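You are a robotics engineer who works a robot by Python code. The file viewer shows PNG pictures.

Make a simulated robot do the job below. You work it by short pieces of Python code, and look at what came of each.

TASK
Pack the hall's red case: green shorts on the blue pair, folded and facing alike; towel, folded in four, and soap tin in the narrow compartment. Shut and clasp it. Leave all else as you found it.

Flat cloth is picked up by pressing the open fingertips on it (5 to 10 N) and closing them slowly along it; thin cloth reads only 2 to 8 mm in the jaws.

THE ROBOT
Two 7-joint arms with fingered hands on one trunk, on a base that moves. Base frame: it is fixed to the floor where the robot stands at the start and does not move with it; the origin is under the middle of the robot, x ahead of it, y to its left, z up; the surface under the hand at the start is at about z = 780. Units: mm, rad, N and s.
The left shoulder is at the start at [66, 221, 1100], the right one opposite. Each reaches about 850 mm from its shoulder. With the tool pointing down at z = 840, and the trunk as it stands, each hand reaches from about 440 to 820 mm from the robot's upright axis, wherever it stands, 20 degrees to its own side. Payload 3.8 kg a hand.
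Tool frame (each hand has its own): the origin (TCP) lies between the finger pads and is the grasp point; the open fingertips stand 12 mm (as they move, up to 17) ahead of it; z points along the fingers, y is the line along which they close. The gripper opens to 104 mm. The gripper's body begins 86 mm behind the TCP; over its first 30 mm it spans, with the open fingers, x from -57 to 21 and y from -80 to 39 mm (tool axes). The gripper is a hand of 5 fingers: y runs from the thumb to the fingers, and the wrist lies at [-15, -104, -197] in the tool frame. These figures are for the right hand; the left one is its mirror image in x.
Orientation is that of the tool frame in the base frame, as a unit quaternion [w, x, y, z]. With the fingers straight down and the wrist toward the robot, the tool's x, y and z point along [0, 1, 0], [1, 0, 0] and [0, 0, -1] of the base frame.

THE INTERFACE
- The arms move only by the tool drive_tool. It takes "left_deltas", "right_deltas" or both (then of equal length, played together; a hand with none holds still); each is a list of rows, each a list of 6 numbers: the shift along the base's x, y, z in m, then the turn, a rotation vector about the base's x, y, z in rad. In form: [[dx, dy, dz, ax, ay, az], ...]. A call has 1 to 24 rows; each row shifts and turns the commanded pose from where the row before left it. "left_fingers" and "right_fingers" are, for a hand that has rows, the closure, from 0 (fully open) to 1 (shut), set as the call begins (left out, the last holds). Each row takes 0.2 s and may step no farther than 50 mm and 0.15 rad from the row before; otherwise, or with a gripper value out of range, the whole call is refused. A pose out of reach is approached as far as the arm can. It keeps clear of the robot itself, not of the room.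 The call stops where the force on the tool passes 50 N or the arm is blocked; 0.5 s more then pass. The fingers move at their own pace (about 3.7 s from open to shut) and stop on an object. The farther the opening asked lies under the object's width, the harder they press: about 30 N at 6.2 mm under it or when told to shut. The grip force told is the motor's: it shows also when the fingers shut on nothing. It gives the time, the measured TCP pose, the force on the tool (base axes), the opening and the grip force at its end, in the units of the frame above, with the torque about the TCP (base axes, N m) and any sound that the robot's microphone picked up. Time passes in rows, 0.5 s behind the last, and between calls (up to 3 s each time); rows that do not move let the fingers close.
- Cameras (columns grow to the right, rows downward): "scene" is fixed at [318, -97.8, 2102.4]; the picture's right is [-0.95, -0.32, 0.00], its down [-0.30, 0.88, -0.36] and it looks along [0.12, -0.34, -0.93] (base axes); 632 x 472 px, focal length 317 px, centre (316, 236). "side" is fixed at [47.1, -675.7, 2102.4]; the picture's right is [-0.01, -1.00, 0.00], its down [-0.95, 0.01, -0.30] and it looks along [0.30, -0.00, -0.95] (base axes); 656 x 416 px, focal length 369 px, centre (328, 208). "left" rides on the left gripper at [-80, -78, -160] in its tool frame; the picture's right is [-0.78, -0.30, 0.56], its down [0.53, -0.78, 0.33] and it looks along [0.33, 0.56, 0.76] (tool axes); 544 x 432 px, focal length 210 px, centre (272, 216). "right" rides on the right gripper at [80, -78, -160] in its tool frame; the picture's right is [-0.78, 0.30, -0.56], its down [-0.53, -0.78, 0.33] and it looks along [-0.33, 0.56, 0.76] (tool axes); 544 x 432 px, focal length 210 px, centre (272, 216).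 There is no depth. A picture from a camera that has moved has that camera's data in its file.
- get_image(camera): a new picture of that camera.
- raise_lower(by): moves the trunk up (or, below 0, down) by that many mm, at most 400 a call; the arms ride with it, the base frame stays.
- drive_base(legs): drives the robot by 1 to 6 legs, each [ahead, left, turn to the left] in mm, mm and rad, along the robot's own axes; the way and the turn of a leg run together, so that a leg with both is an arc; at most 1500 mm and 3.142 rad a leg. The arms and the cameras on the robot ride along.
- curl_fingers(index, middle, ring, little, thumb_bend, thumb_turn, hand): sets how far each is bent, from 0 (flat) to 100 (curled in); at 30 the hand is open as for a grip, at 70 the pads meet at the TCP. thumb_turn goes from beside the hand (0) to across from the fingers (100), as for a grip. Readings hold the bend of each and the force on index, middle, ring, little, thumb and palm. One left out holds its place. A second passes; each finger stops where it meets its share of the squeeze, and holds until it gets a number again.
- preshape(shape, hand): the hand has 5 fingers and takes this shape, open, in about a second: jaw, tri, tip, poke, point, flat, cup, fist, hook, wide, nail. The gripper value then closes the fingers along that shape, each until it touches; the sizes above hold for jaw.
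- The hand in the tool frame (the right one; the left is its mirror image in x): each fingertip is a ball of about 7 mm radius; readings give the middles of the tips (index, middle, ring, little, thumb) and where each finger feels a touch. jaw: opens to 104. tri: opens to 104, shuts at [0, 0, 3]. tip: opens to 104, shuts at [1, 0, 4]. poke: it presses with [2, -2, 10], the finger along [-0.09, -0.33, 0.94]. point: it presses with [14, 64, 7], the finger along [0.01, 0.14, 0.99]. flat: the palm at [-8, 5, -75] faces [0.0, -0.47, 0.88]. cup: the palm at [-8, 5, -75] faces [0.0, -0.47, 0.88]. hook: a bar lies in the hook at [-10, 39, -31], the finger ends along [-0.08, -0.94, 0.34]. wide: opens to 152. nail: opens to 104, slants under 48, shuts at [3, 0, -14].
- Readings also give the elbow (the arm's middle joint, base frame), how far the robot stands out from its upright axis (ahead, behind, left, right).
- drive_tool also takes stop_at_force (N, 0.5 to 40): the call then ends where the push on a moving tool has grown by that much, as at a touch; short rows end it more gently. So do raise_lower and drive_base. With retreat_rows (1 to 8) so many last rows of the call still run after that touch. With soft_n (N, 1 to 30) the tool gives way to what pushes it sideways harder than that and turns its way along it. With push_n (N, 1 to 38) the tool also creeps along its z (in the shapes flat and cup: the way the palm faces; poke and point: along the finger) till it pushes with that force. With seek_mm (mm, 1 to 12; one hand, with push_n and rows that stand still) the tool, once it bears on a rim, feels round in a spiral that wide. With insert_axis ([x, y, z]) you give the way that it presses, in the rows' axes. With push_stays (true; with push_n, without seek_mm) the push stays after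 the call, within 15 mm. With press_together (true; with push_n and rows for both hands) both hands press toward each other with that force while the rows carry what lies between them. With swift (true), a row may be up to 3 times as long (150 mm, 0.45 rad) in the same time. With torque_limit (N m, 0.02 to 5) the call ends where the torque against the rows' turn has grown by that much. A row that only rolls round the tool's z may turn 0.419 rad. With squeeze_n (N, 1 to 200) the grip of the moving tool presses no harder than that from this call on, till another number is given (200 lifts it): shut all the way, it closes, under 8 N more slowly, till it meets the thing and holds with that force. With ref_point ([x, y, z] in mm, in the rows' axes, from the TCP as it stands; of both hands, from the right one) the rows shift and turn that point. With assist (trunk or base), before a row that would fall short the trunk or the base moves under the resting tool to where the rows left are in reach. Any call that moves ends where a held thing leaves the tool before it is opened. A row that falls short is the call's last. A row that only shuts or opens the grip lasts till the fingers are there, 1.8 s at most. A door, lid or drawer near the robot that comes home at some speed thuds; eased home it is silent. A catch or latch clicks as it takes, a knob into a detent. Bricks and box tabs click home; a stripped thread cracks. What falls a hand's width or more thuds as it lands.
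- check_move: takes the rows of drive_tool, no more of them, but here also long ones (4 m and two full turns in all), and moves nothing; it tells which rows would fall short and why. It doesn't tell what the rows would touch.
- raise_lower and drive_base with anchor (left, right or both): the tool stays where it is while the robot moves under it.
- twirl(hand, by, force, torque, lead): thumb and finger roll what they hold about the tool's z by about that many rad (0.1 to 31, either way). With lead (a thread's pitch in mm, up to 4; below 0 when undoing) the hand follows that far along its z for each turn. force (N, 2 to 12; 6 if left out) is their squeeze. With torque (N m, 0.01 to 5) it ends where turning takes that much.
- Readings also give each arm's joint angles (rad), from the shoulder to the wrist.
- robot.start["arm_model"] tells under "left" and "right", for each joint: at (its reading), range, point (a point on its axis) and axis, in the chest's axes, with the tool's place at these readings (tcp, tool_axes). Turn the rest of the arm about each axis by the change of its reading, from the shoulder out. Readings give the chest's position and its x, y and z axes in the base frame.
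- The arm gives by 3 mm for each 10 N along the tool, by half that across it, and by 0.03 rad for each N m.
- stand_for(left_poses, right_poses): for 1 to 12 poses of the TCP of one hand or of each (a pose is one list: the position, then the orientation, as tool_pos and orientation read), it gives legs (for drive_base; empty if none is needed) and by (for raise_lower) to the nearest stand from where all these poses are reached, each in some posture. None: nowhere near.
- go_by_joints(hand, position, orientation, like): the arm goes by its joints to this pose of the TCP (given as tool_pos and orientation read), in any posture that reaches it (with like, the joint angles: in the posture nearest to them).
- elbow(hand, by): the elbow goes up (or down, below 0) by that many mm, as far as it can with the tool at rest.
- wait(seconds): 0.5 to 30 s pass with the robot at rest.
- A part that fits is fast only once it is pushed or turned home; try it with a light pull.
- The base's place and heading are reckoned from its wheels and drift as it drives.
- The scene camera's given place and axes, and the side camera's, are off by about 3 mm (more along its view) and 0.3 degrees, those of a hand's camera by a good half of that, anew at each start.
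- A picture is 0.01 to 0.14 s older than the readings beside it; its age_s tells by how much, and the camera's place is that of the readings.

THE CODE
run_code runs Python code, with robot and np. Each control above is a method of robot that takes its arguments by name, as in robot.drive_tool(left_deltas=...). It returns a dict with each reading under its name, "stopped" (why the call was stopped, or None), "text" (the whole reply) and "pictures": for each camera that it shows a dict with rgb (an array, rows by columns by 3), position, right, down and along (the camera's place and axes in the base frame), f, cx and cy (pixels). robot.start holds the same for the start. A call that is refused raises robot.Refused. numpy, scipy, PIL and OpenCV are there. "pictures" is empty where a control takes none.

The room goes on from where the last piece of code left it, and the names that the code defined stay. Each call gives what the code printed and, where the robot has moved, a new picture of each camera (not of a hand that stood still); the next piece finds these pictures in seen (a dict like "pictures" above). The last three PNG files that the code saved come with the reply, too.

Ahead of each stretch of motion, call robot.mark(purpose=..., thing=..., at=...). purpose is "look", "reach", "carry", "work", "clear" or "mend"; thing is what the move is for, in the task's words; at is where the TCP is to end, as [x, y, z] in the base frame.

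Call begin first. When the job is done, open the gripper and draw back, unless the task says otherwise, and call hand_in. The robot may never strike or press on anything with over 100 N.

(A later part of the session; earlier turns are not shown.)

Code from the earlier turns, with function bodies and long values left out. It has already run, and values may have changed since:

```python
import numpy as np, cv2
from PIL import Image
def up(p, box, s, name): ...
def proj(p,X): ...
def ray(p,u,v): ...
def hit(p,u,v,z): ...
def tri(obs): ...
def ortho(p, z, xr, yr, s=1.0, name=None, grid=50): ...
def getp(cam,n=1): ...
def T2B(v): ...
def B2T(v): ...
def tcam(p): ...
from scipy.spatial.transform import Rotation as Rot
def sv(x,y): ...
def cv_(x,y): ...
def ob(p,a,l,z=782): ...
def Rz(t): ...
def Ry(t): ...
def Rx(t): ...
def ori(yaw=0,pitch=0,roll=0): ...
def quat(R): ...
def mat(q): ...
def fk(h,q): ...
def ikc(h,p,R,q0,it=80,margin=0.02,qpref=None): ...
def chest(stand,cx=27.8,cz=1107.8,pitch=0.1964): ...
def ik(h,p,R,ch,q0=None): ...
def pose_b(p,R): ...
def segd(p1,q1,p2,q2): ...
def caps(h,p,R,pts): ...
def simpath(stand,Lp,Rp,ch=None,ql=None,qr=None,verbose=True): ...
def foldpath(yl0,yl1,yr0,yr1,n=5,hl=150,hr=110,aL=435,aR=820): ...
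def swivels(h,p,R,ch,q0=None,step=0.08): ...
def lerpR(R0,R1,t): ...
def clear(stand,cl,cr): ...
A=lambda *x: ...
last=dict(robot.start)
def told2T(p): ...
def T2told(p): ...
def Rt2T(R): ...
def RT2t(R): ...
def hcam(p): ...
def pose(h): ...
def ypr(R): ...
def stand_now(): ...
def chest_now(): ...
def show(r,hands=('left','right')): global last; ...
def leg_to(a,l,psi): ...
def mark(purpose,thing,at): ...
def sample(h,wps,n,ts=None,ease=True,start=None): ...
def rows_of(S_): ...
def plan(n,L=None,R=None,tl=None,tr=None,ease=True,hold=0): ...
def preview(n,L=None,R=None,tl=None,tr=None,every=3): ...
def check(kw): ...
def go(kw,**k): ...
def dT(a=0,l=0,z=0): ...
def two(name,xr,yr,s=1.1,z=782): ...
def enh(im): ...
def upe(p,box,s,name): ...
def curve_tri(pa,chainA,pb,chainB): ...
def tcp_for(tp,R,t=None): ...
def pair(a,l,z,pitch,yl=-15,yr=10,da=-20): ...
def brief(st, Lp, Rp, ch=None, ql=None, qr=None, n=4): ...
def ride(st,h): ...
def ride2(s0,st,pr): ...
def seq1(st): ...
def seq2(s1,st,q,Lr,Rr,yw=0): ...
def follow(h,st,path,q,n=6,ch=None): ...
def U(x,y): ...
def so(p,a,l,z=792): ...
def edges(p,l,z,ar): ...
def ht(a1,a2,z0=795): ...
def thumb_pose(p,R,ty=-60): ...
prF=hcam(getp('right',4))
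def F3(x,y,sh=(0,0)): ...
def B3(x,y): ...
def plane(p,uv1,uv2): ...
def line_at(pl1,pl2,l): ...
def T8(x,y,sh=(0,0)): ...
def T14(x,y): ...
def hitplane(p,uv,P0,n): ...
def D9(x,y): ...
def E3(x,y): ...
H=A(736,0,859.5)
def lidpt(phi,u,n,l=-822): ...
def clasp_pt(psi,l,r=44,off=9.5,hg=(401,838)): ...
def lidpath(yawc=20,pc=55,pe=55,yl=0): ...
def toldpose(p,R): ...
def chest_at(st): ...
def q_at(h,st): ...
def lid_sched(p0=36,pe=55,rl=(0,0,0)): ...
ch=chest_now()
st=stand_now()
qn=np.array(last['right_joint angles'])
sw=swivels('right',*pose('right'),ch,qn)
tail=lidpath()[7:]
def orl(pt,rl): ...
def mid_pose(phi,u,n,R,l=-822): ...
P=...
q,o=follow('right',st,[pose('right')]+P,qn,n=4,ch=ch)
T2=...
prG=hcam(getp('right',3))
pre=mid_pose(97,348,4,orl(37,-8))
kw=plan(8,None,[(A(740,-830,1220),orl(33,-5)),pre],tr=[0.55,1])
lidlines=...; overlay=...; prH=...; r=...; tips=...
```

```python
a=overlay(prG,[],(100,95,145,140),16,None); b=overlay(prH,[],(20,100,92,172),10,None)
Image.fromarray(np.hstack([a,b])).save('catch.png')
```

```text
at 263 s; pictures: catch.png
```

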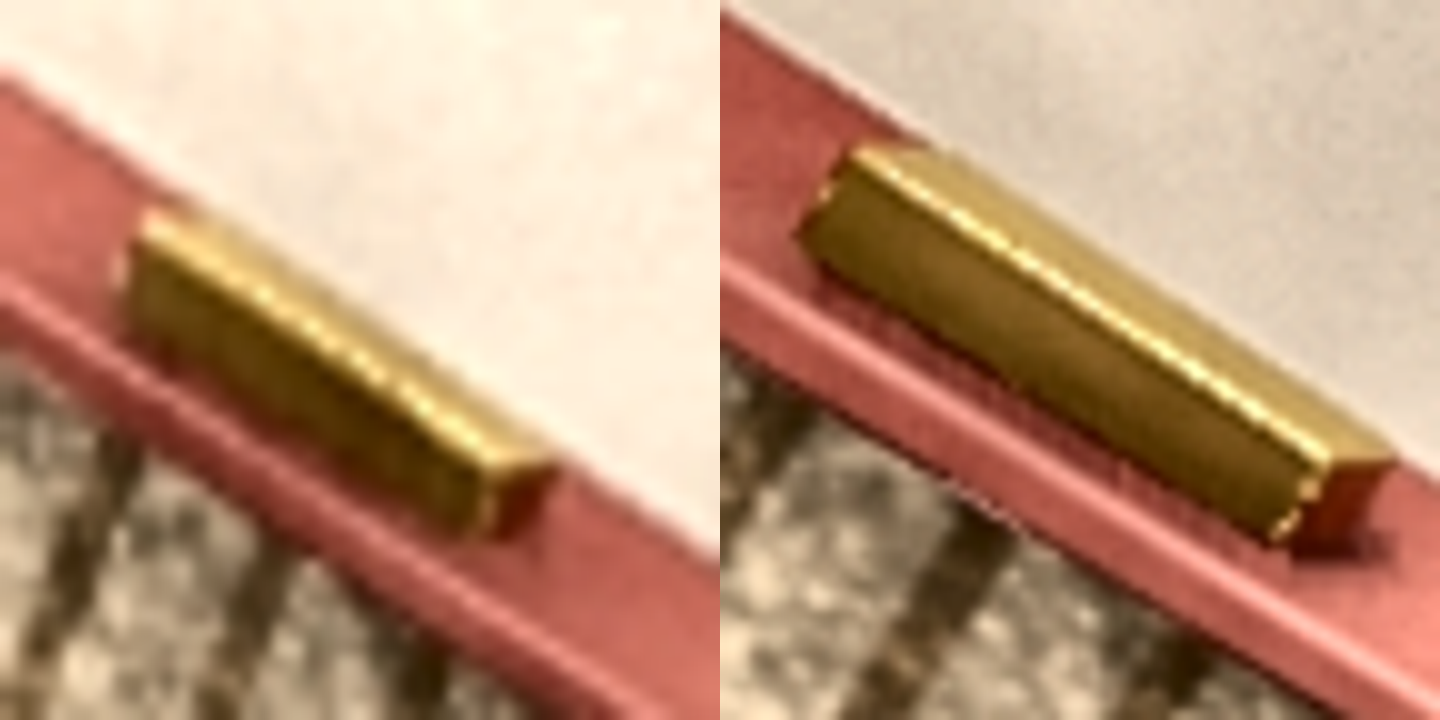

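```python
def G16(x,y): return (100+x/16,95+y/16)
def H10(x,y): return (20+(x-720)/10,100+y/10)
def tolid(P,ph=97):
    f=np.radians(ph); d=P-H; return round(-d[0]*np.cos(f)+d[2]*np.sin(f),1),round(d[0]*np.sin(f)+d[2]*np.cos(f),1)
for nm,(g_,h_) in dict(topfrontR=((492,470),(1328,465)),basefrontR=((478,542),(1278,546)),topbackR=((560,462),(1398,458)),topfrontL=((143,218),(850,152)),basefrontL=((118,290),(798,233))).items():
    P_,res=tri([(prG,*G16(*g_)),(prH,*H10(*h_))]); print(nm,P_,res,'u,n',tolid(P_))
```

```text
topfrontR [ 774.  -671.3 1196.1] [1.3 1.3] u,n (np.float64(338.7), np.float64(-3.3))
basefrontR [ 797.  -663.4 1176.2] [0.9 0.9] u,n (np.float64(321.8), np.float64(21.9))
topbackR [ 787.3 -669.7 1192. ] [1.3 1.3] u,n (np.float64(336.3), np.float64(10.4))
topfrontL [ 704.6 -682.  1236. ] [0.4 0.4] u,n (np.float64(369.9), np.float64(-77.0))
basefrontL [ 603.5 -732.3 1293.1] [0.4 0.4] u,n (np.float64(414.2), np.float64(-184.4))
at 263 s; pictures: none, as the robot has not moved
```

```python
kw=plan(7,None,[mid_pose(97,334,6.5,orl(37,-8)),mid_pose(97,315,7,orl(37,-8))],ease=False); r=check(kw)
if 'every row is in reach' in r['text']:
    r=go(kw,stop_at_force=2.5)
    print([tolid(t) for t in tips()])
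    prH2=hcam(getp('right',4)); overlay(prH2,tips(),(170,160,370,330),6,'ov.png',lidlines(97))
```

```text
check: every row is in reach
right fingertips at the last pose, as now bent (base frame): [[597.0, -974.0, 1187.0], [592.0, -990.0, 1189.0], [585.0, -1005.0, 1194.0], [575.0, -1016.0, 1207.0], [550.0, -969.0, 1155.0]]
t 264.8 stopped: None | stand [  99.7 -477.1  -34.2] chest [  76. -456. 1344.] pitch 0.006 travel [-413.0, 43.0]
  left [ 649.9 -399.3  940.2] ypr [-58.2  -0.2  -0.2] F [-0.6  0.3 -0.3] gap 73.3 grip 0.0 ff [0.1, 0.1, 0.0, 0.0, 0.0, 0.0] elb [ 438.  -87. 1321.] q [ 1.38  1.46 -1.98  1.82  1.4  -0.35 -0.02]
  right [ 779.9 -820.9 1174.8] ypr [-0.2 37.1 -7.9] F [ 1.1 -0.4  1.4] gap 42.0 grip 0.2 ff [0.1, 0.2, 1.3, 0.0, 0.1, 0.1] elb [ 251. -777. 1296.] q [ 1.39 -0.08 -1.36  0.52  0.83 -0.24  0.35]
  + right_touch [None, [-11.8, 23.7, -1.4], [-28.0, 23.7, 0.3], None, None]
  + right joints allow a turn about the tool's z of [0.0, 0.0]
[(np.float64(334.3), np.float64(29.0)), (np.float64(336.0), np.float64(27.6)), (np.float64(341.5), np.float64(23.4)), (np.float64(352.1), np.float64(14.2)), (np.float64(296.4), np.float64(-13.9))]
at 265 s; pictures: scene, right, side, ov.png
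```

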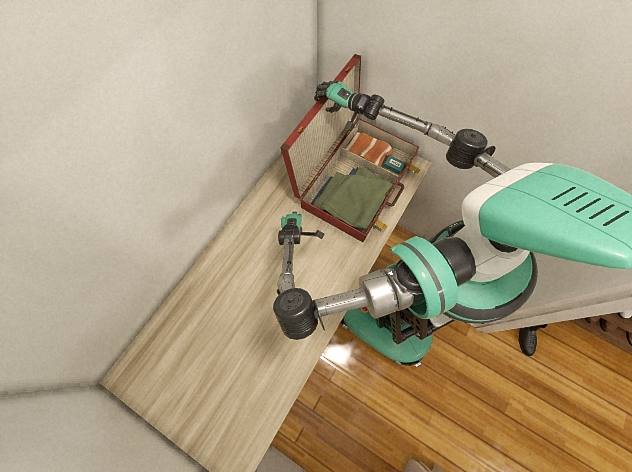

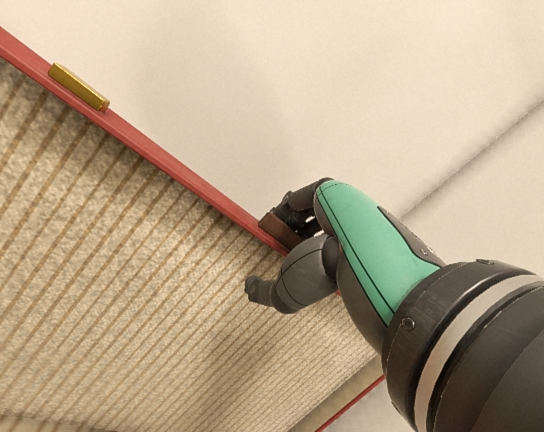

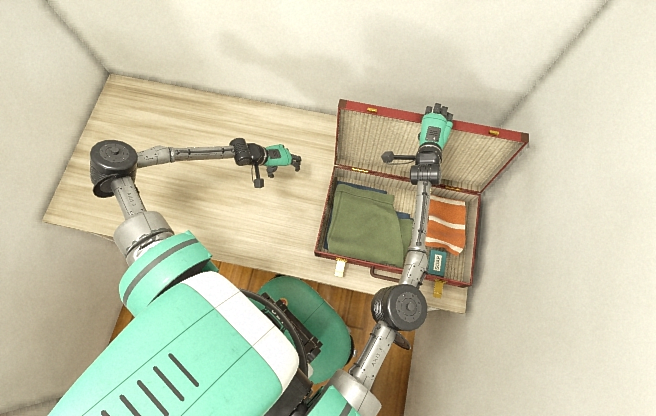

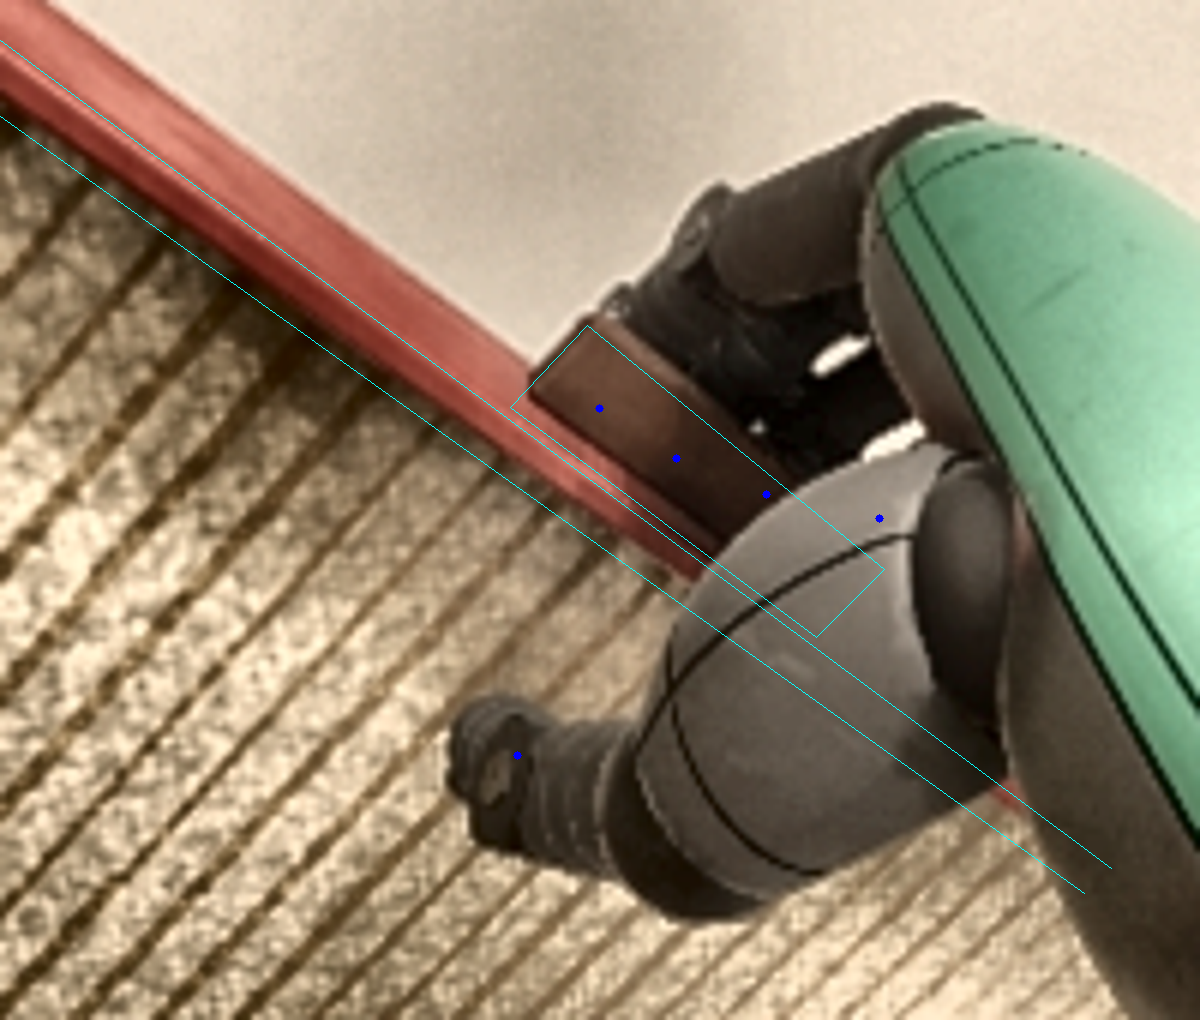

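```python
a=overlay(prH,[],(20,100,92,172),10,None); b=overlay(prH2,[],(42,52,114,124),10,None)
c=overlay(prH,[],(220,215,292,287),10,None); d=overlay(prH2,[],(240,195,312,267),10,None)
Image.fromarray(np.vstack([np.hstack([a,b]),np.hstack([c,d])])).save('catch2.png')
# dense check: best plane depth by photo-consistency on the lid's inner panel and rim
def ncc_plane(n_off,ur,lr):
    uu,ll=np.meshgrid(np.arange(*ur,1.0),np.arange(*lr,1.0))
    f=np.radians(97); P=np.stack([H[0]-uu*np.cos(f)+n_off*np.sin(f),ll,H[2]+uu*np.sin(f)+n_off*np.cos(f)],-1)
    ims=[]
    for p in (prH,prH2):
        uv=proj(p,P).astype(np.float32); g=cv2.cvtColor(p['rgb'],cv2.COLOR_RGB2GRAY).astype(np.float32)
        im=cv2.remap(g,uv[...,0]-0.5,uv[...,1]-0.5,cv2.INTER_CUBIC); ims.append(im-cv2.GaussianBlur(im,(0,0),4))
    return np.corrcoef(ims[0].ravel(),ims[1].ravel())[0,1]
print([(n_,round(ncc_plane(n_,(230,290),(-790,-690)),2)) for n_ in range(6,46,3)])
```

```text
[(6, np.float64(0.37)), (9, np.float64(0.41)), (12, np.float64(0.43)), (15, np.float64(0.5)), (18, np.float64(0.59)), (21, np.float64(0.67)), (24, np.float64(0.72)), (27, np.float64(0.71)), (30, np.float64(0.67)), (33, np.float64(0.6)), (36, np.float64(0.53)), (39, np.float64(0.49)), (42, np.float64(0.47)), (45, np.float64(0.46))]
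at 265 s; pictures: catch2.png
```

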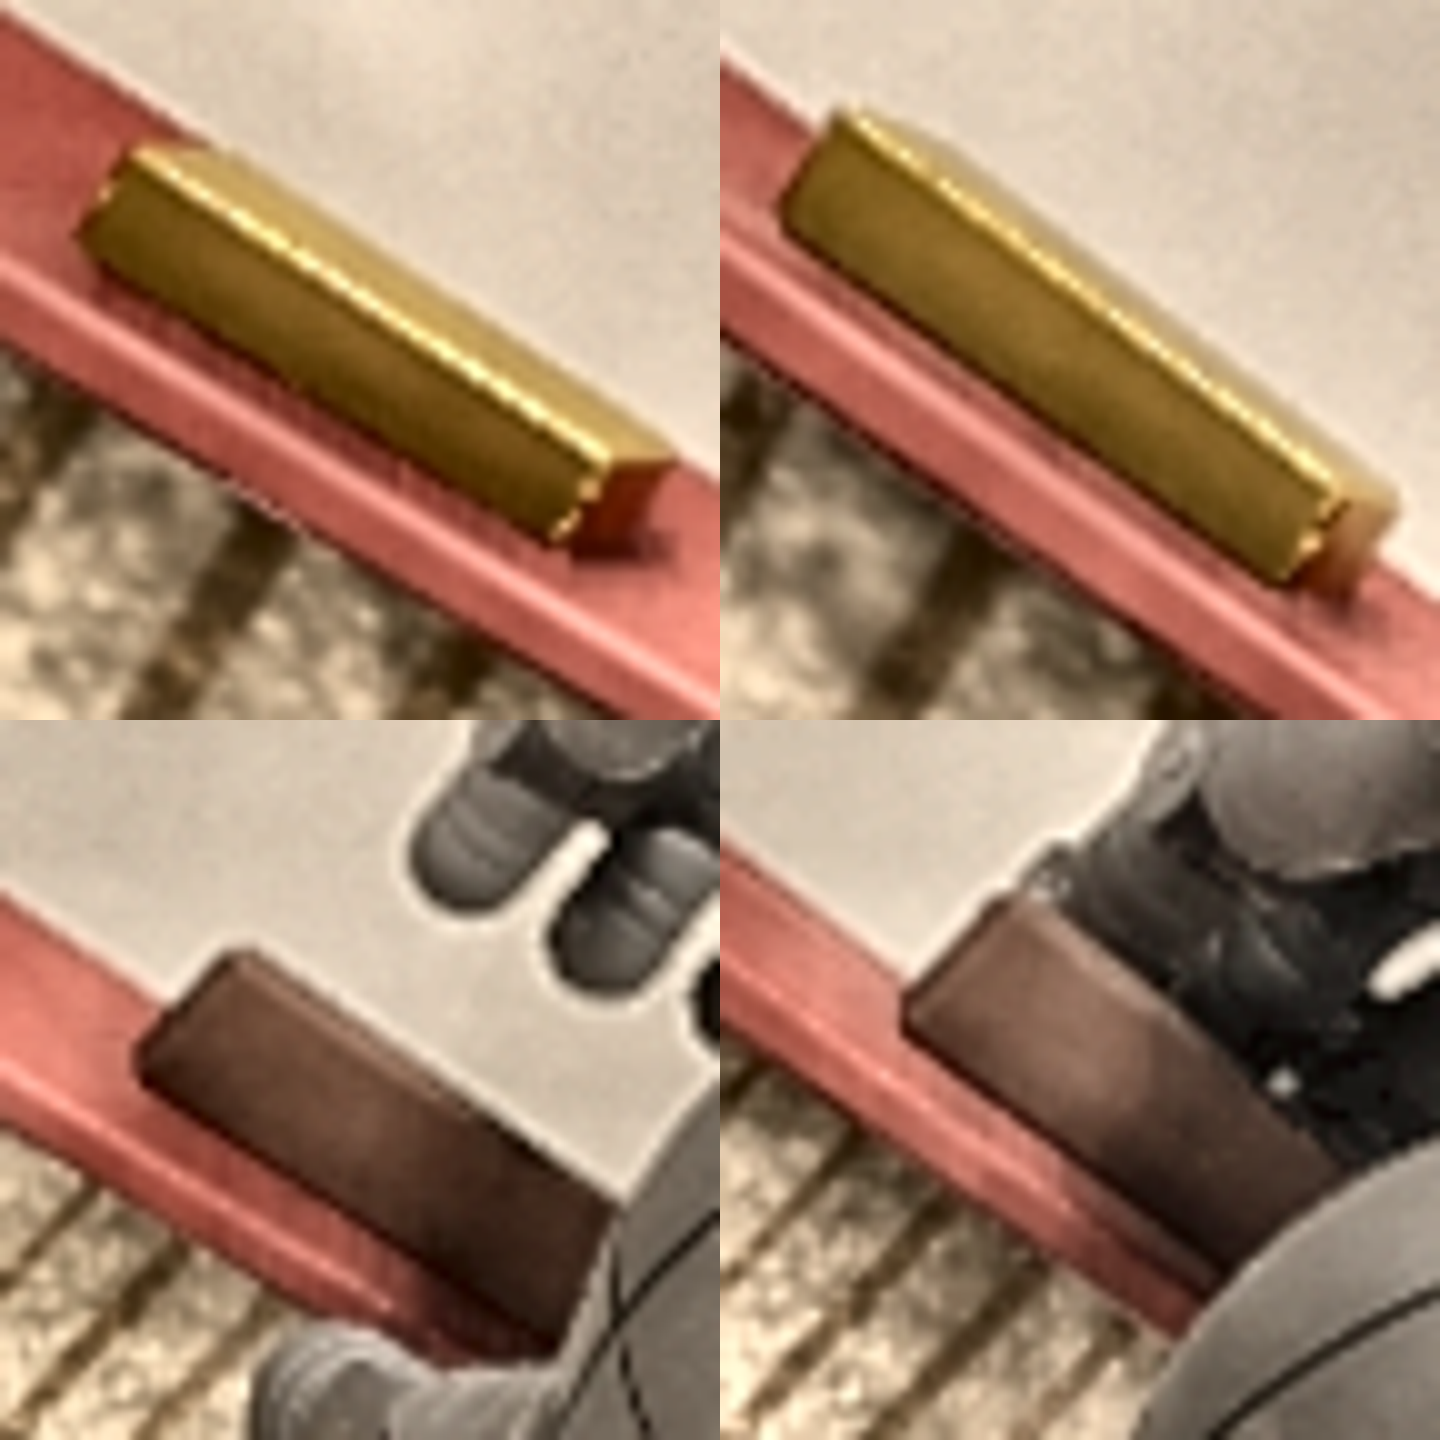

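```python
f1=lambda x,y:(20+x/10,100+y/10); f2=lambda x,y:(42+(x-720)/10,52+y/10)
f3=lambda x,y:(220+x/10,215+(y-720)/10); f4=lambda x,y:(240+(x-720)/10,195+(y-720)/10)
for nm,(u1,u2) in dict(catch_topfrontR=(f1(608,465),f2(1340,497)),catch_basefrontR=(f1(558,546),f2(1288,583)),catch_topbackR=(f1(678,458),f2(1398,508)),catch_topfrontL=(f1(130,152),f2(842,110)),catch_basefrontL=(f1(76,233),f2(778,210)),tab_baseL=(f3(134,1068),f4(902,1015)),tab_topL=(f3(228,955),f4(1002,900))).items():
    P_,res=tri([(prH,*u1),(prH2,*u2)]); print(nm,P_,res,'u,n',tolid(P_))
def edgeline(p,l0,l1,ur,n=0,dark=True):
    out=[]
    for l in (l0,l1):
        uu=np.arange(*ur,0.1); P=np.array([lidpt(97,u,n,l) for u in uu])
        acc=0
        for dl in np.arange(-12,13,2):
            uv=proj(p,P+A(0,dl,0)).astype(np.float32); acc=acc+cv2.remap(p['rgb'].astype(np.float32),uv[None,:,0]-0.5,uv[None,:,1]-0.5,cv2.INTER_CUBIC)[0]
        red=(acc[:,0]-acc[:,1])/acc.sum(1); th=(red.max()+red.min())/2; i=np.where(red>th)[0]
        out.append((proj(p,P[i[0]]),proj(p,P[i[-1]])))
    return out
e1=edgeline(prH,-700,-765,(310,360)); e2=edgeline(prH2,-700,-765,(310,360))
for k,nm in enumerate(['rim inner edge','top far edge']):
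    P_=line_at(plane(prH,e1[0][k],e1[1][k]),plane(prH2,e2[0][k],e2[1][k]),-740); print(nm,P_,tolid(P_))
print(prH['position'],prH2['position'])
```

```text
catch_topfrontR [ 778.4 -669.  1194.9] [0.5 0.5] u,n (np.float64(338.1), np.float64(1.2))
catch_basefrontR [ 775.7 -670.  1189.9] [0.4 0.4] u,n (np.float64(332.8), np.float64(-0.9))
catch_topbackR [ 785.1 -669.3 1194.3] [0.6 0.6] u,n (np.float64(338.3), np.float64(7.9))
catch_topfrontL [ 777.8 -644.6 1195.1] [0.4 0.4] u,n (np.float64(338.2), np.float64(0.6))
catch_basefrontL [ 779.3 -643.6 1188.1] [0.4 0.4] u,n (np.float64(331.4), np.float64(2.9))
tab_baseL [ 778.8 -792.  1192.6] [0.4 0.4] u,n (np.float64(335.8), np.float64(1.9))
tab_topL [ 782.8 -792.6 1204.6] [0.3 0.3] u,n (np.float64(348.2), np.float64(4.4))
rim inner edge [ 775.3 -740.  1182.4] (np.float64(325.3), np.float64(-0.3))
top far edge [ 802.2 -740.  1186. ] (np.float64(332.1), np.float64(25.9))
[ 627.61695584 -719.82840692 1278.6       ] [ 629.27572141 -719.45625534 1245.6       ]
at 265 s; pictures: none, as the robot has not moved
```

```python
Rw=[mid_pose(96.5,332,5,orl(37,-8)),mid_pose(90,335,3,orl(37,-7)),mid_pose(83,336,3,orl(37,-5)),mid_pose(76,338,5,orl(37,-3)),mid_pose(69,340,8,orl(37,-1)),mid_pose(62,342,11,orl(37,1))]
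tr=[0.19,0.38,0.54,0.69,0.84,1]
kw=plan(20,None,Rw,tr=tr); r=check(kw)
print(np.round(np.array(kw['right_deltas'])[:,:3]*1000).tolist())
if 'every row is in reach' in r['text']:
    mark('work','lid of the red case',(420,-822,900))
    r=go(kw,right_fingers=0.78); print(last['right_fingertips'])
    print([tolid(t,62) for t in tips()])
    prI=hcam(getp('right',4)); overlay(prI,tips(),(170,160,370,330),6,'ov.png',lidlines(62))
```

```text
check: every row is in reach
right fingertips at the last pose, as now bent (base frame): [[404.0, -931.0, 1183.0], [401.0, -947.0, 1182.0], [396.0, -964.0, 1187.0], [386.0, -977.0, 1196.0], [358.0, -927.0, 1149.0]]
[[-0.0, -0.0, 3.0], [-0.0, -0.0, 4.0], [-1.0, 0.0, 4.0], [-1.0, 0.0, 4.0], [-2.0, 0.0, 3.0], [-8.0, 2.0, 2.0], [-14.0, 3.0, 2.0], [-15.0, 3.0, 1.0], [-15.0, 3.0, -0.0], [-16.0, 4.0, -1.0], [-16.0, 4.0, -1.0], [-16.0, 3.0, -2.0], [-15.0, 3.0, -2.0], [-14.0, 3.0, -3.0], [-13.0, 3.0, -3.0], [-12.0, 3.0, -3.0], [-11.0, 2.0, -3.0], [-9.0, 2.0, -3.0], [-8.0, 2.0, -3.0], [-6.0, 1.0, -3.0]]
t 268.4 stopped: stopped in row 17 (right hand): the held thing left the tool; the commanded pose is now the measured one | stand [  99.7 -477.1  -34.2] chest [  75. -456. 1345.] pitch 0.006 travel [-414.0, 42.0]
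  left [ 649.3 -399.4  940.2] ypr [-58.2  -0.2  -0.2] F [-0.2  0.2 -0.2] gap 73.3 grip 0.1 ff [0.0, 0.0, 0.0, 0.0, 0.0, 0.0] elb [ 439.  -88. 1322.] q [ 1.38  1.46 -1.98  1.81  1.4  -0.35 -0.02]
  right [ 614.  -822.7 1181.2] ypr [ 0.  37.2 -0.6] F [-0.1 -0.2  0.1] gap 23.1 grip 0.0 ff [0.0, 0.1, 0.1, 0.0, 0.0, 0.1] elb [  94. -919. 1255.] q [ 1.17  0.64 -1.25  1.65  0.5  -0.51  0.78]
  + right joints allow a turn about the tool's z of [3.316, -0.349]
  + stopped in row 17 (right hand) the held thing left the tool; the commanded pose is now the measured one
[[6.6, 19.5, 4.3], [-10.5, 18.7, 3.8], [-26.8, 18.7, 0.3], [-43.4, 21.1, -11.5], [-0.2, -19.6, 3.4]]
[(np.float64(340.1), np.float64(63.3)), (np.float64(340.7), np.float64(62.4)), (np.float64(344.3), np.float64(61.8)), (np.float64(356.5), np.float64(62.2)), (np.float64(334.8), np.float64(24.5))]
at 268 s; pictures: scene, right, side, ov.png
```

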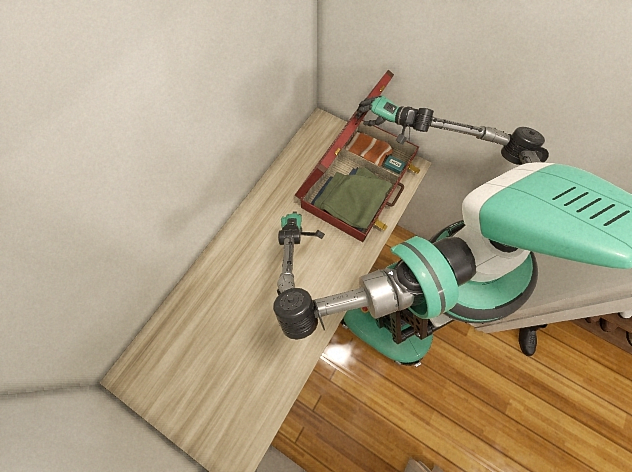

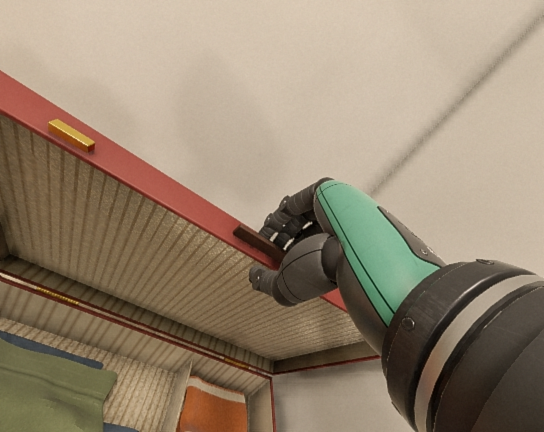

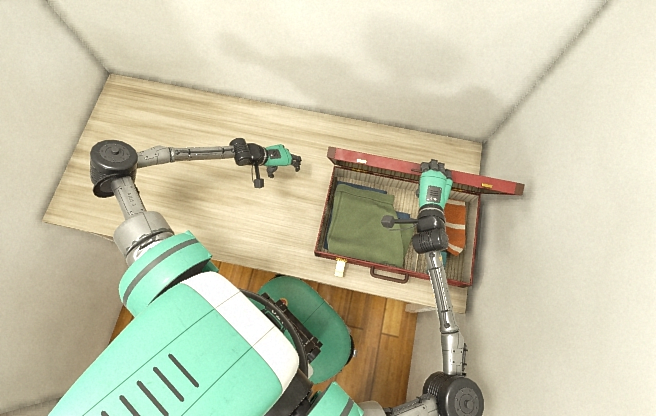

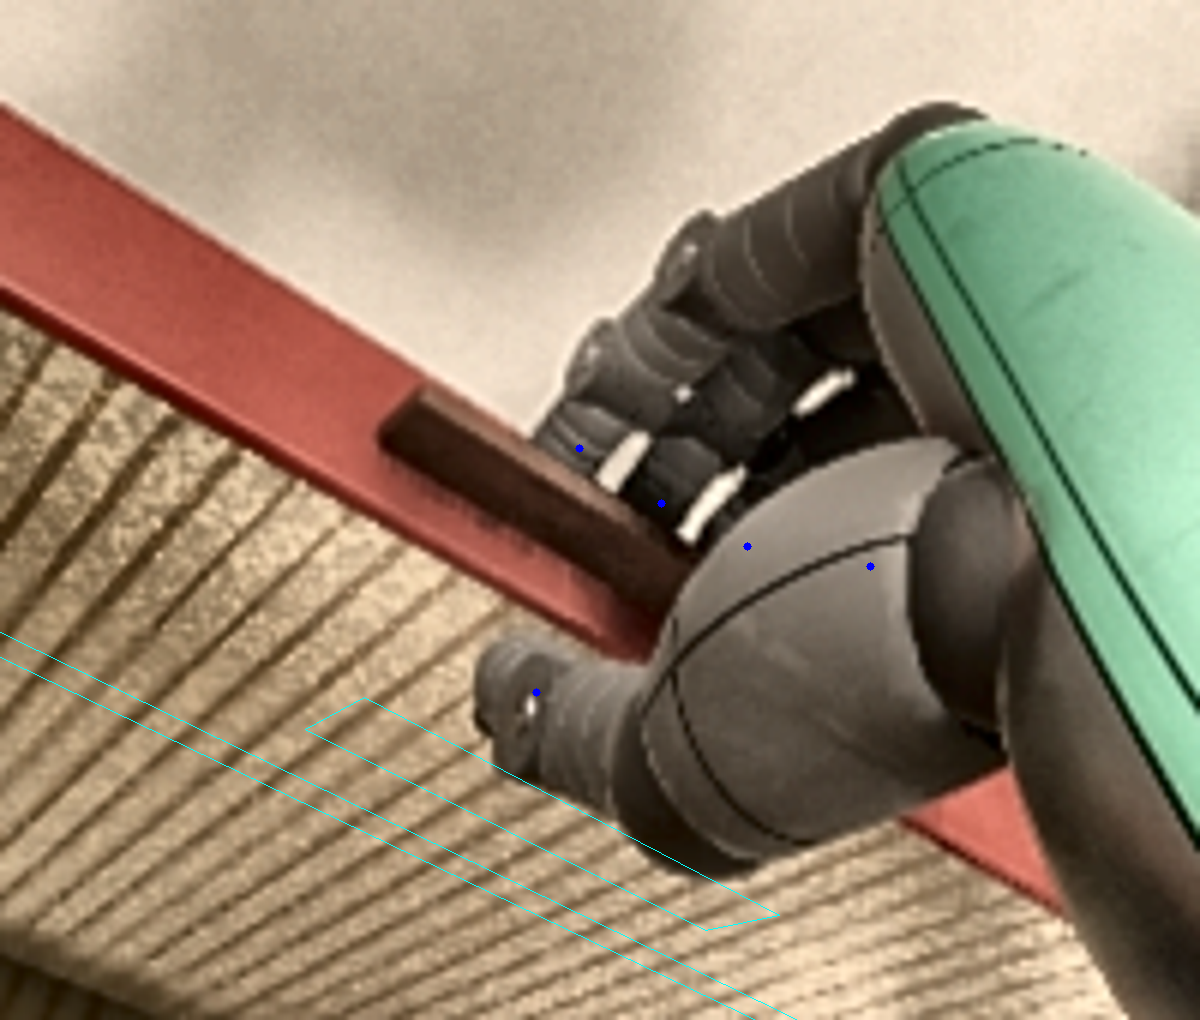

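```python
prI=hcam(getp('right',5))
def O6(x,y): return (170+x/6,160+y/6)
def lidfit(p,uv,u,n,ph0):
    d=ray(p,*uv); c=p['position']
    best=min(np.arange(ph0-25,ph0+25,0.05),key=lambda ph: abs((lambda w:(w[0]*d[2]-w[2]*d[0]))(lidpt(ph,u,n)-c)))
    return best
ph=lidfit(prI,O6(300,478),325,0,68); print('phi from the rim inner edge',ph)
f=np.radians(ph); uh=A(-np.cos(f),0,np.sin(f)); nh=A(np.sin(f),0,np.cos(f))
for nm,xy in dict(far=(250,265),tabbaseL=(380,440),tabbaseM=(520,530)).items():
    P_=hitplane(prI,O6(*xy),lidpt(ph,332,0),uh); print(nm,P_.round(1),tolid(P_,ph))
for nm,xy in dict(tabtopfrontL=(415,398),tabtopbackL=(428,388)).items():
    P_=hitplane(prI,O6(*xy),A(0,-793,0),A(0,1,0)); print(nm,P_.round(1),tolid(P_,ph))
P_=hitplane(prI,O6(380,440),A(0,-793,0),A(0,1,0)); print('baseL by l',P_.round(1),tolid(P_,ph))
print([tolid(t,ph) for t in tips()])
overlay(prI,tips(),(30,100,330,330),4,'ov.png',lidlines(ph)+[(lidpt(ph,331,28,-600),lidpt(ph,331,28,-950)),(lidpt(ph,338,1,-644),lidpt(ph,338,1,-669)),(lidpt(ph,338,8,-644),lidpt(ph,338,8,-669)),(lidpt(0,0,0,-600),lidpt(0,0,0,-1050))]);
```

```text
phi from the rim inner edge 69.69999999999848
far [ 645.  -758.9 1179.8] (np.float64(332.0), np.float64(25.8))
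tabbaseL [ 628.8 -788.7 1173.8] (np.float64(332.0), np.float64(8.5))
tabbaseM [ 628.  -816.1 1173.5] (np.float64(332.0), np.float64(7.7))
tabtopfrontL [ 644.  -793.  1176.1] (np.float64(328.8), np.float64(23.6))
tabtopbackL [ 641.8 -793.  1179.9] (np.float64(333.2), np.float64(22.8))
baseL by l [ 644.3 -793.  1166. ] (np.float64(319.3), np.float64(20.4))
[(np.float64(345.5), np.float64(17.1)), (np.float64(345.9), np.float64(16.2)), (np.float64(349.5), np.float64(15.1)), (np.float64(361.6), np.float64(13.9)), (np.float64(335.1), np.float64(-20.6))]
at 268 s; pictures: ov.png
```

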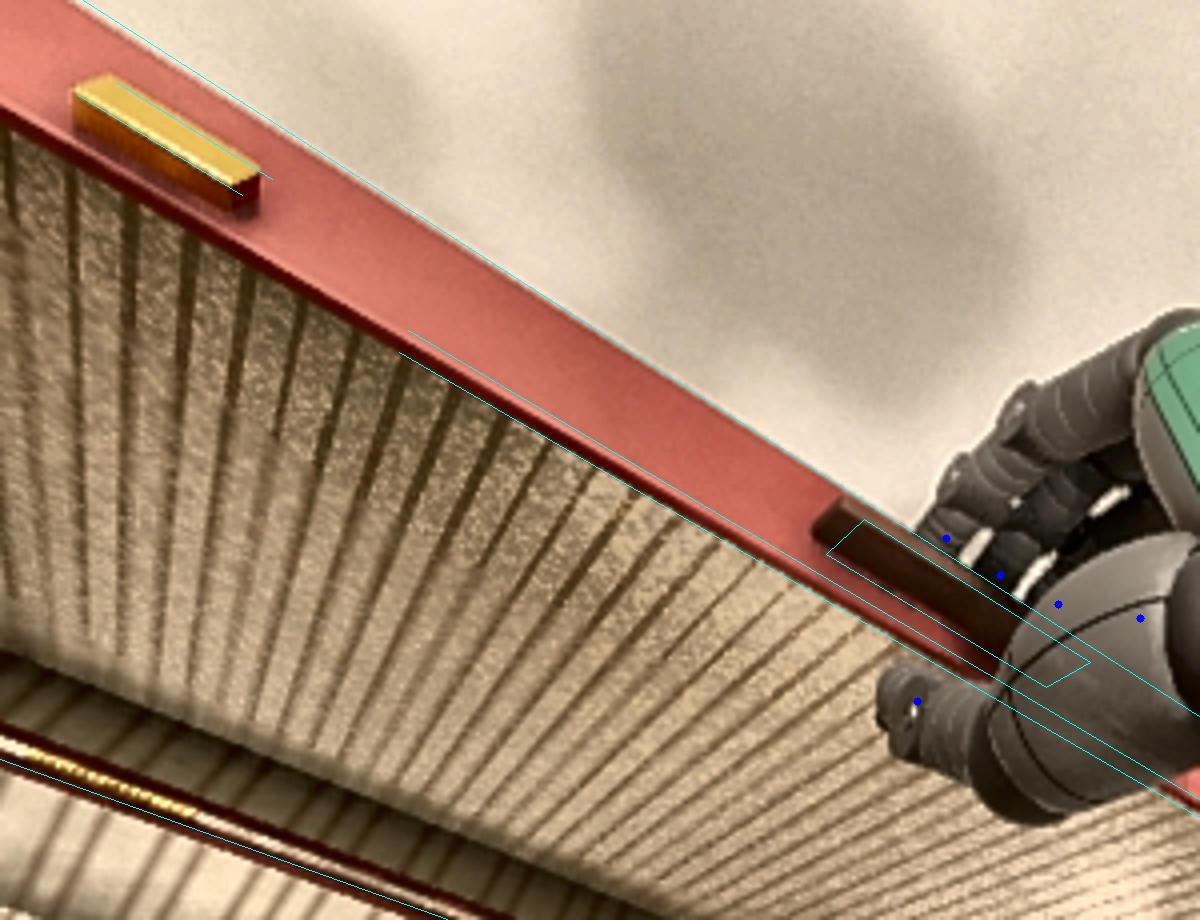

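```python
Rw=[mid_pose(64,341.5,1,orl(39,1)),mid_pose(57,342,3,orl(43,3)),mid_pose(50,342.5,3,orl(47,5)),mid_pose(43,342.5,3,orl(51,7))]
kw=plan(14,None,Rw,hold=1); r=check(kw)
q,o=follow('right',stand_now(),[pose('right')]+Rw,np.array(last['right_joint angles']),n=3,ch=chest_now()); print(q.round(2),o[-1][1].round())
if 'every row is in reach' in r['text']:
    r=go(kw,right_fingers=0.86); print(last['right_fingertips'])
    prI=hcam(getp('right',4))
    p_,R_=pose('right'); ph=np.degrees(np.arctan2(p_[2]-H[2],H[0]-p_[0]))-0.5
    print(ph,[tolid(t,ph) for t in tips()])
    overlay(prI,tips(),(130,140,350,330),5,'ov.png',lidlines(ph))
```

```text
check: every row is in reach
right fingertips at the last pose, as now bent (base frame): [[299.0, -906.0, 1110.0], [297.0, -923.0, 1109.0], [292.0, -939.0, 1110.0], [282.0, -954.0, 1118.0], [274.0, -907.0, 1081.0]]
[ 0.33  0.86 -0.72  1.93 -0.06 -0.05  0.99] [ -60. -884. 1158.]
t 270.8 stopped: stopped in row 10 (right hand): the held thing left the tool; the commanded pose is now the measured one | stand [  99.7 -477.1  -34.2] chest [  75. -456. 1345.] pitch 0.006 travel [-414.0, 42.0]
  left [ 649.3 -399.4  940.3] ypr [-58.2  -0.2  -0.2] F [-0.2  0.2 -0.2] gap 73.3 grip 0.1 ff [0.0, 0.1, 0.1, 0.1, 0.0, 0.0] elb [ 438.  -88. 1322.] q [ 1.38  1.46 -1.98  1.81  1.4  -0.35 -0.02]
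  right [ 521.1 -822.2 1131.2] ypr [-0.3 46.   4.9] F [-1.8 -0.3  0.5] gap 15.1 grip 0.0 ff [0.0, 0.0, 0.0, 0.1, 1.9, 0.0] elb [ -16. -914. 1194.] q [ 0.67  0.88 -0.96  1.92  0.13 -0.26  0.96]
  + right_touch [None, None, None, None, [-1.2, -15.5, 7.7]]
  + right joints allow a turn about the tool's z of [2.269, -5.061]
  + stopped in row 10 (right hand) the held thing left the tool; the commanded pose is now the measured one
[[6.3, 14.1, 4.3], [-11.0, 15.2, 3.5], [-26.6, 14.3, -0.2], [-42.6, 17.4, -11.2], [-0.2, -19.0, 2.5]]
51.16428578972888 [(np.float64(344.4), np.float64(17.5)), (np.float64(343.9), np.float64(18.6)), (np.float64(346.2), np.float64(17.4)), (np.float64(356.1), np.float64(19.2)), (np.float64(341.5), np.float64(-15.5))]
at 271 s; pictures: scene, right, side, ov.png
```

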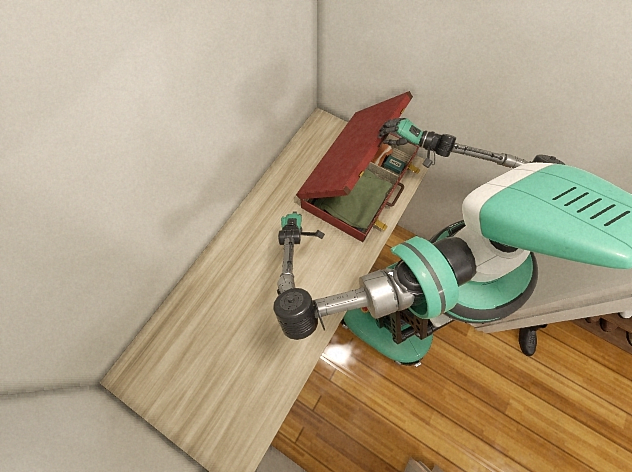

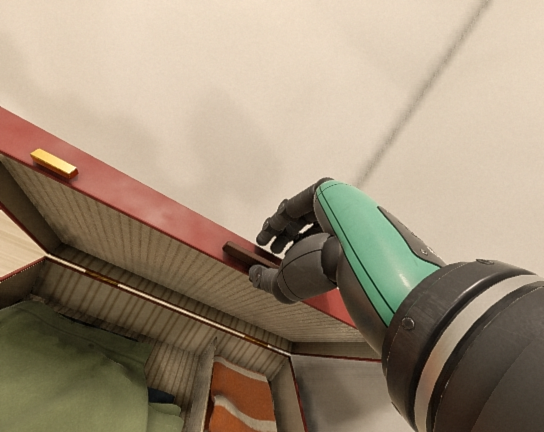

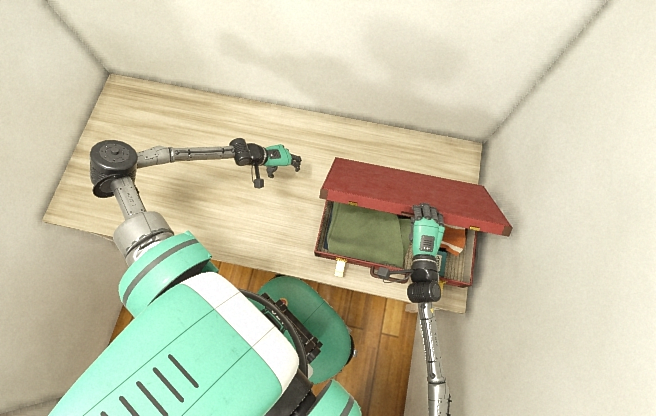

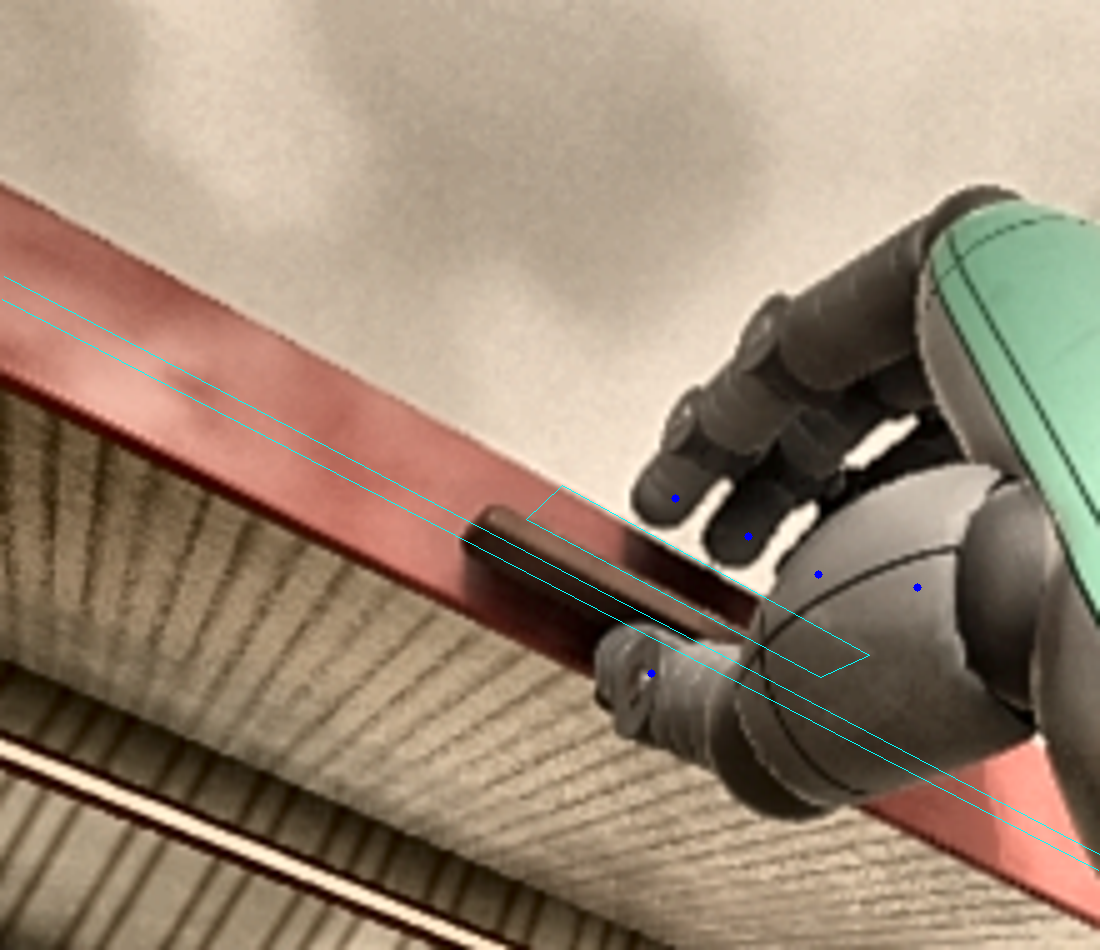

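```python
def thumb_arc(th,r_,pt,rl,ty,l=-823): return thumb_pose(lidpt(th,r_,0,l),orl(pt,rl),ty)
print(tips()[4].round(1),lidpt(48.56,341.9,0))
Rw=[thumb_arc(43,345,47,6,-27),thumb_arc(35,345.5,49,7.5,-29),thumb_arc(27,345,51,9,-29),thumb_arc(18,344.5,53.5,10,-29),thumb_arc(10,344,56,10,-29)]
tr=[0.17,0.37,0.57,0.8,1]
n_=18
S_=sample('right',Rw,n_,tr)
q=np.array(last['right_joint angles']); chn=chest_now()
for i,(p_,R_) in enumerate(S_):
    q,e,er,pts=ik('right',p_,R_,chn,q); ty=max(-29,-16-14*0.2*i); T_=p_+R_@A(0,ty,2.5)-H
    print(i,'r',round(np.hypot(T_[0],T_[2]),1),'th',round(np.degrees(np.arctan2(T_[2],-T_[0])),1),q.round(2),pts[3].round())
kw=plan(n_,None,Rw,tr=tr,hold=1); r=check(kw)
```

```text
[ 509.8 -822.1 1115.8] [ 509.71848343 -822.         1115.80506288]
0 r 342.1 th 49.1 [ 0.67  0.88 -0.96  1.92  0.13 -0.25  0.96] [ -16. -914. 1194.]
1 r 342.9 th 47.9 [ 0.65  0.89 -0.95  1.92  0.13 -0.24  0.96] [ -20. -913. 1193.]
2 r 343.6 th 46.5 [ 0.63  0.9  -0.93  1.93  0.12 -0.23  0.96] [ -25. -912. 1192.]
3 r 344.3 th 44.8 [ 0.59  0.91 -0.91  1.94  0.1  -0.2   0.97] [ -32. -911. 1189.]
4 r 345.1 th 42.8 [ 0.54  0.91 -0.88  1.94  0.08 -0.18  0.97] [ -39. -908. 1186.]
5 r 345.6 th 40.5 [ 0.48  0.92 -0.83  1.95  0.05 -0.14  0.98] [ -49. -902. 1180.]
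6 r 345.6 th 38.0 [ 0.39  0.91 -0.78  1.95  0.01 -0.09  0.98] [ -60. -895. 1172.]
7 r 345.5 th 35.3 [ 0.3   0.9  -0.72  1.94 -0.02 -0.04  0.97] [ -70. -886. 1163.]
8 r 345.4 th 32.6 [ 0.23  0.89 -0.67  1.93 -0.04  0.01  0.95] [ -80. -877. 1156.]
9 r 345.3 th 29.8 [ 0.16  0.87 -0.63  1.9  -0.06  0.07  0.93] [ -88. -868. 1148.]
10 r 345.0 th 27.0 [ 0.1   0.84 -0.59  1.87 -0.08  0.13  0.91] [ -94. -858. 1141.]
11 r 344.8 th 24.4 [ 0.06  0.82 -0.56  1.84 -0.09  0.19  0.88] [ -98. -849. 1135.]
12 r 344.7 th 21.8 [ 0.02  0.79 -0.54  1.8  -0.09  0.25  0.86] [-102. -841. 1129.]
13 r 344.6 th 19.3 [-0.01  0.76 -0.53  1.76 -0.1   0.31  0.83] [-103. -833. 1123.]
14 r 344.4 th 17.0 [-0.03  0.74 -0.52  1.72 -0.11  0.36  0.81] [-104. -826. 1118.]
15 r 344.2 th 14.8 [-0.04  0.71 -0.51  1.68 -0.11  0.4   0.78] [-103. -819. 1113.]
16 r 344.1 th 12.9 [-0.05  0.68 -0.5   1.64 -0.11  0.45  0.76] [-102. -813. 1108.]
17 r 344.1 th 11.3 [-0.06  0.66 -0.5   1.6  -0.12  0.48  0.74] [-100. -808. 1105.]
18 r 344.0 th 10.0 [-0.06  0.65 -0.5   1.57 -0.12  0.51  0.73] [ -98. -805. 1102.]
check: every row is in reach
right fingertips at the last pose, as now bent (base frame): [[223.0, -890.0, 954.0], [222.0, -907.0, 954.0], [217.0, -923.0, 954.0], [207.0, -939.0, 961.0], [204.0, -892.0, 928.0]]
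at 271 s; pictures: scene, side
```

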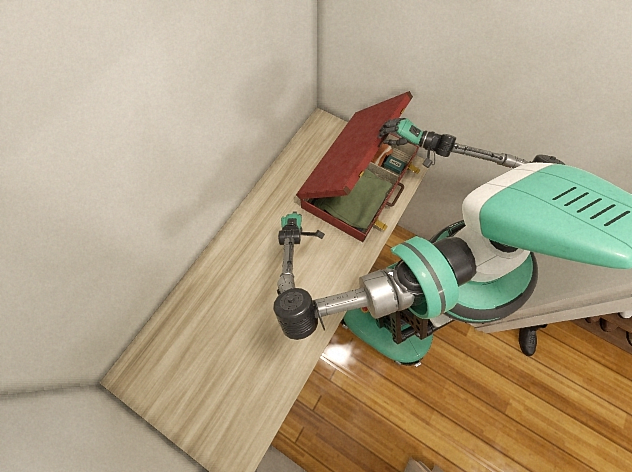

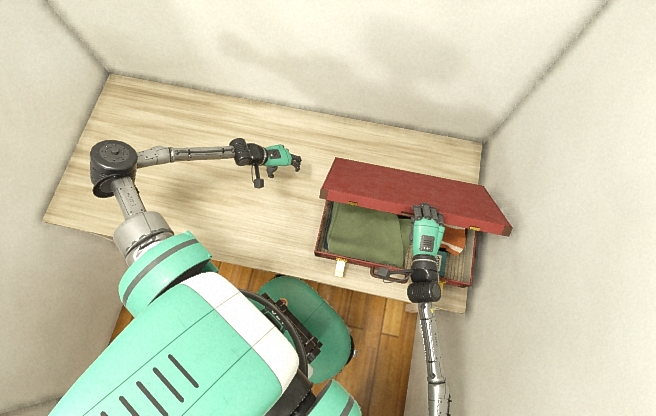

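```python
Rw=[thumb_arc(43,345,47,6,-28),thumb_arc(35,345.5,49,7.5,-32),thumb_arc(27,345,51,9,-32),thumb_arc(18,344.5,53.5,10,-32),thumb_arc(10,344,56,10,-32)]
kw=plan(18,None,Rw,tr=tr); r=check(kw)
def thumb_state():
    T_=tips()[4]-H; print('thumb',tips()[4].round(1),'r',round(np.hypot(T_[0],T_[2]),1),'th',round(np.degrees(np.arctan2(T_[2],-T_[0])),2),'tool',last['right_fingertips'][4])
if 'every row is in reach' in r['text']:
    r=go(kw,right_fingers=0.6); thumb_state()
    prJ=hcam(getp('right',4)); T_=tips()[4]-H; ph=np.degrees(np.arctan2(T_[2],-T_[0]))
    overlay(prJ,tips(),(130,160,350,350),5,'ov.png',lidlines(ph))
```

```text
check: every row is in reach
right fingertips at the last pose, as now bent (base frame): [[224.0, -890.0, 957.0], [224.0, -907.0, 956.0], [219.0, -923.0, 957.0], [209.0, -939.0, 963.0], [206.0, -892.0, 930.0]]
t 274.9 stopped: None | stand [  99.7 -477.1  -34.2] chest [  75. -456. 1345.] pitch 0.006 travel [-414.0, 42.0]
  left [ 649.5 -399.4  940.3] ypr [-58.2  -0.2  -0.2] F [-0.2  0.2 -0.2] gap 73.3 grip 0.0 ff [0.0, 0.0, 0.0, 0.0, 0.0, 0.0] elb [ 438.  -88. 1322.] q [ 1.38  1.46 -1.98  1.81  1.4  -0.35 -0.02]
  right [ 412.7 -823.   946.7] ypr [ 0.1 55.9  9.6] F [-1.2  0.1 -1.6] gap 41.0 grip 0.1 ff [0.0, 0.0, 0.0, 0.0, 2.0, 0.0] elb [ -98. -807. 1104.] q [-0.05  0.66 -0.51  1.58 -0.08  0.5   0.7 ]
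  + right_touch [None, None, None, None, [0.9, -24.7, -2.5]]
  + right joints allow a turn about the tool's z of [1.222, -4.014]
thumb [ 399.  -822.9  920.7] r 342.5 th 10.29 tool [-0.4, -29.2, 3.2]
at 275 s; pictures: scene, right, side, ov.png
```

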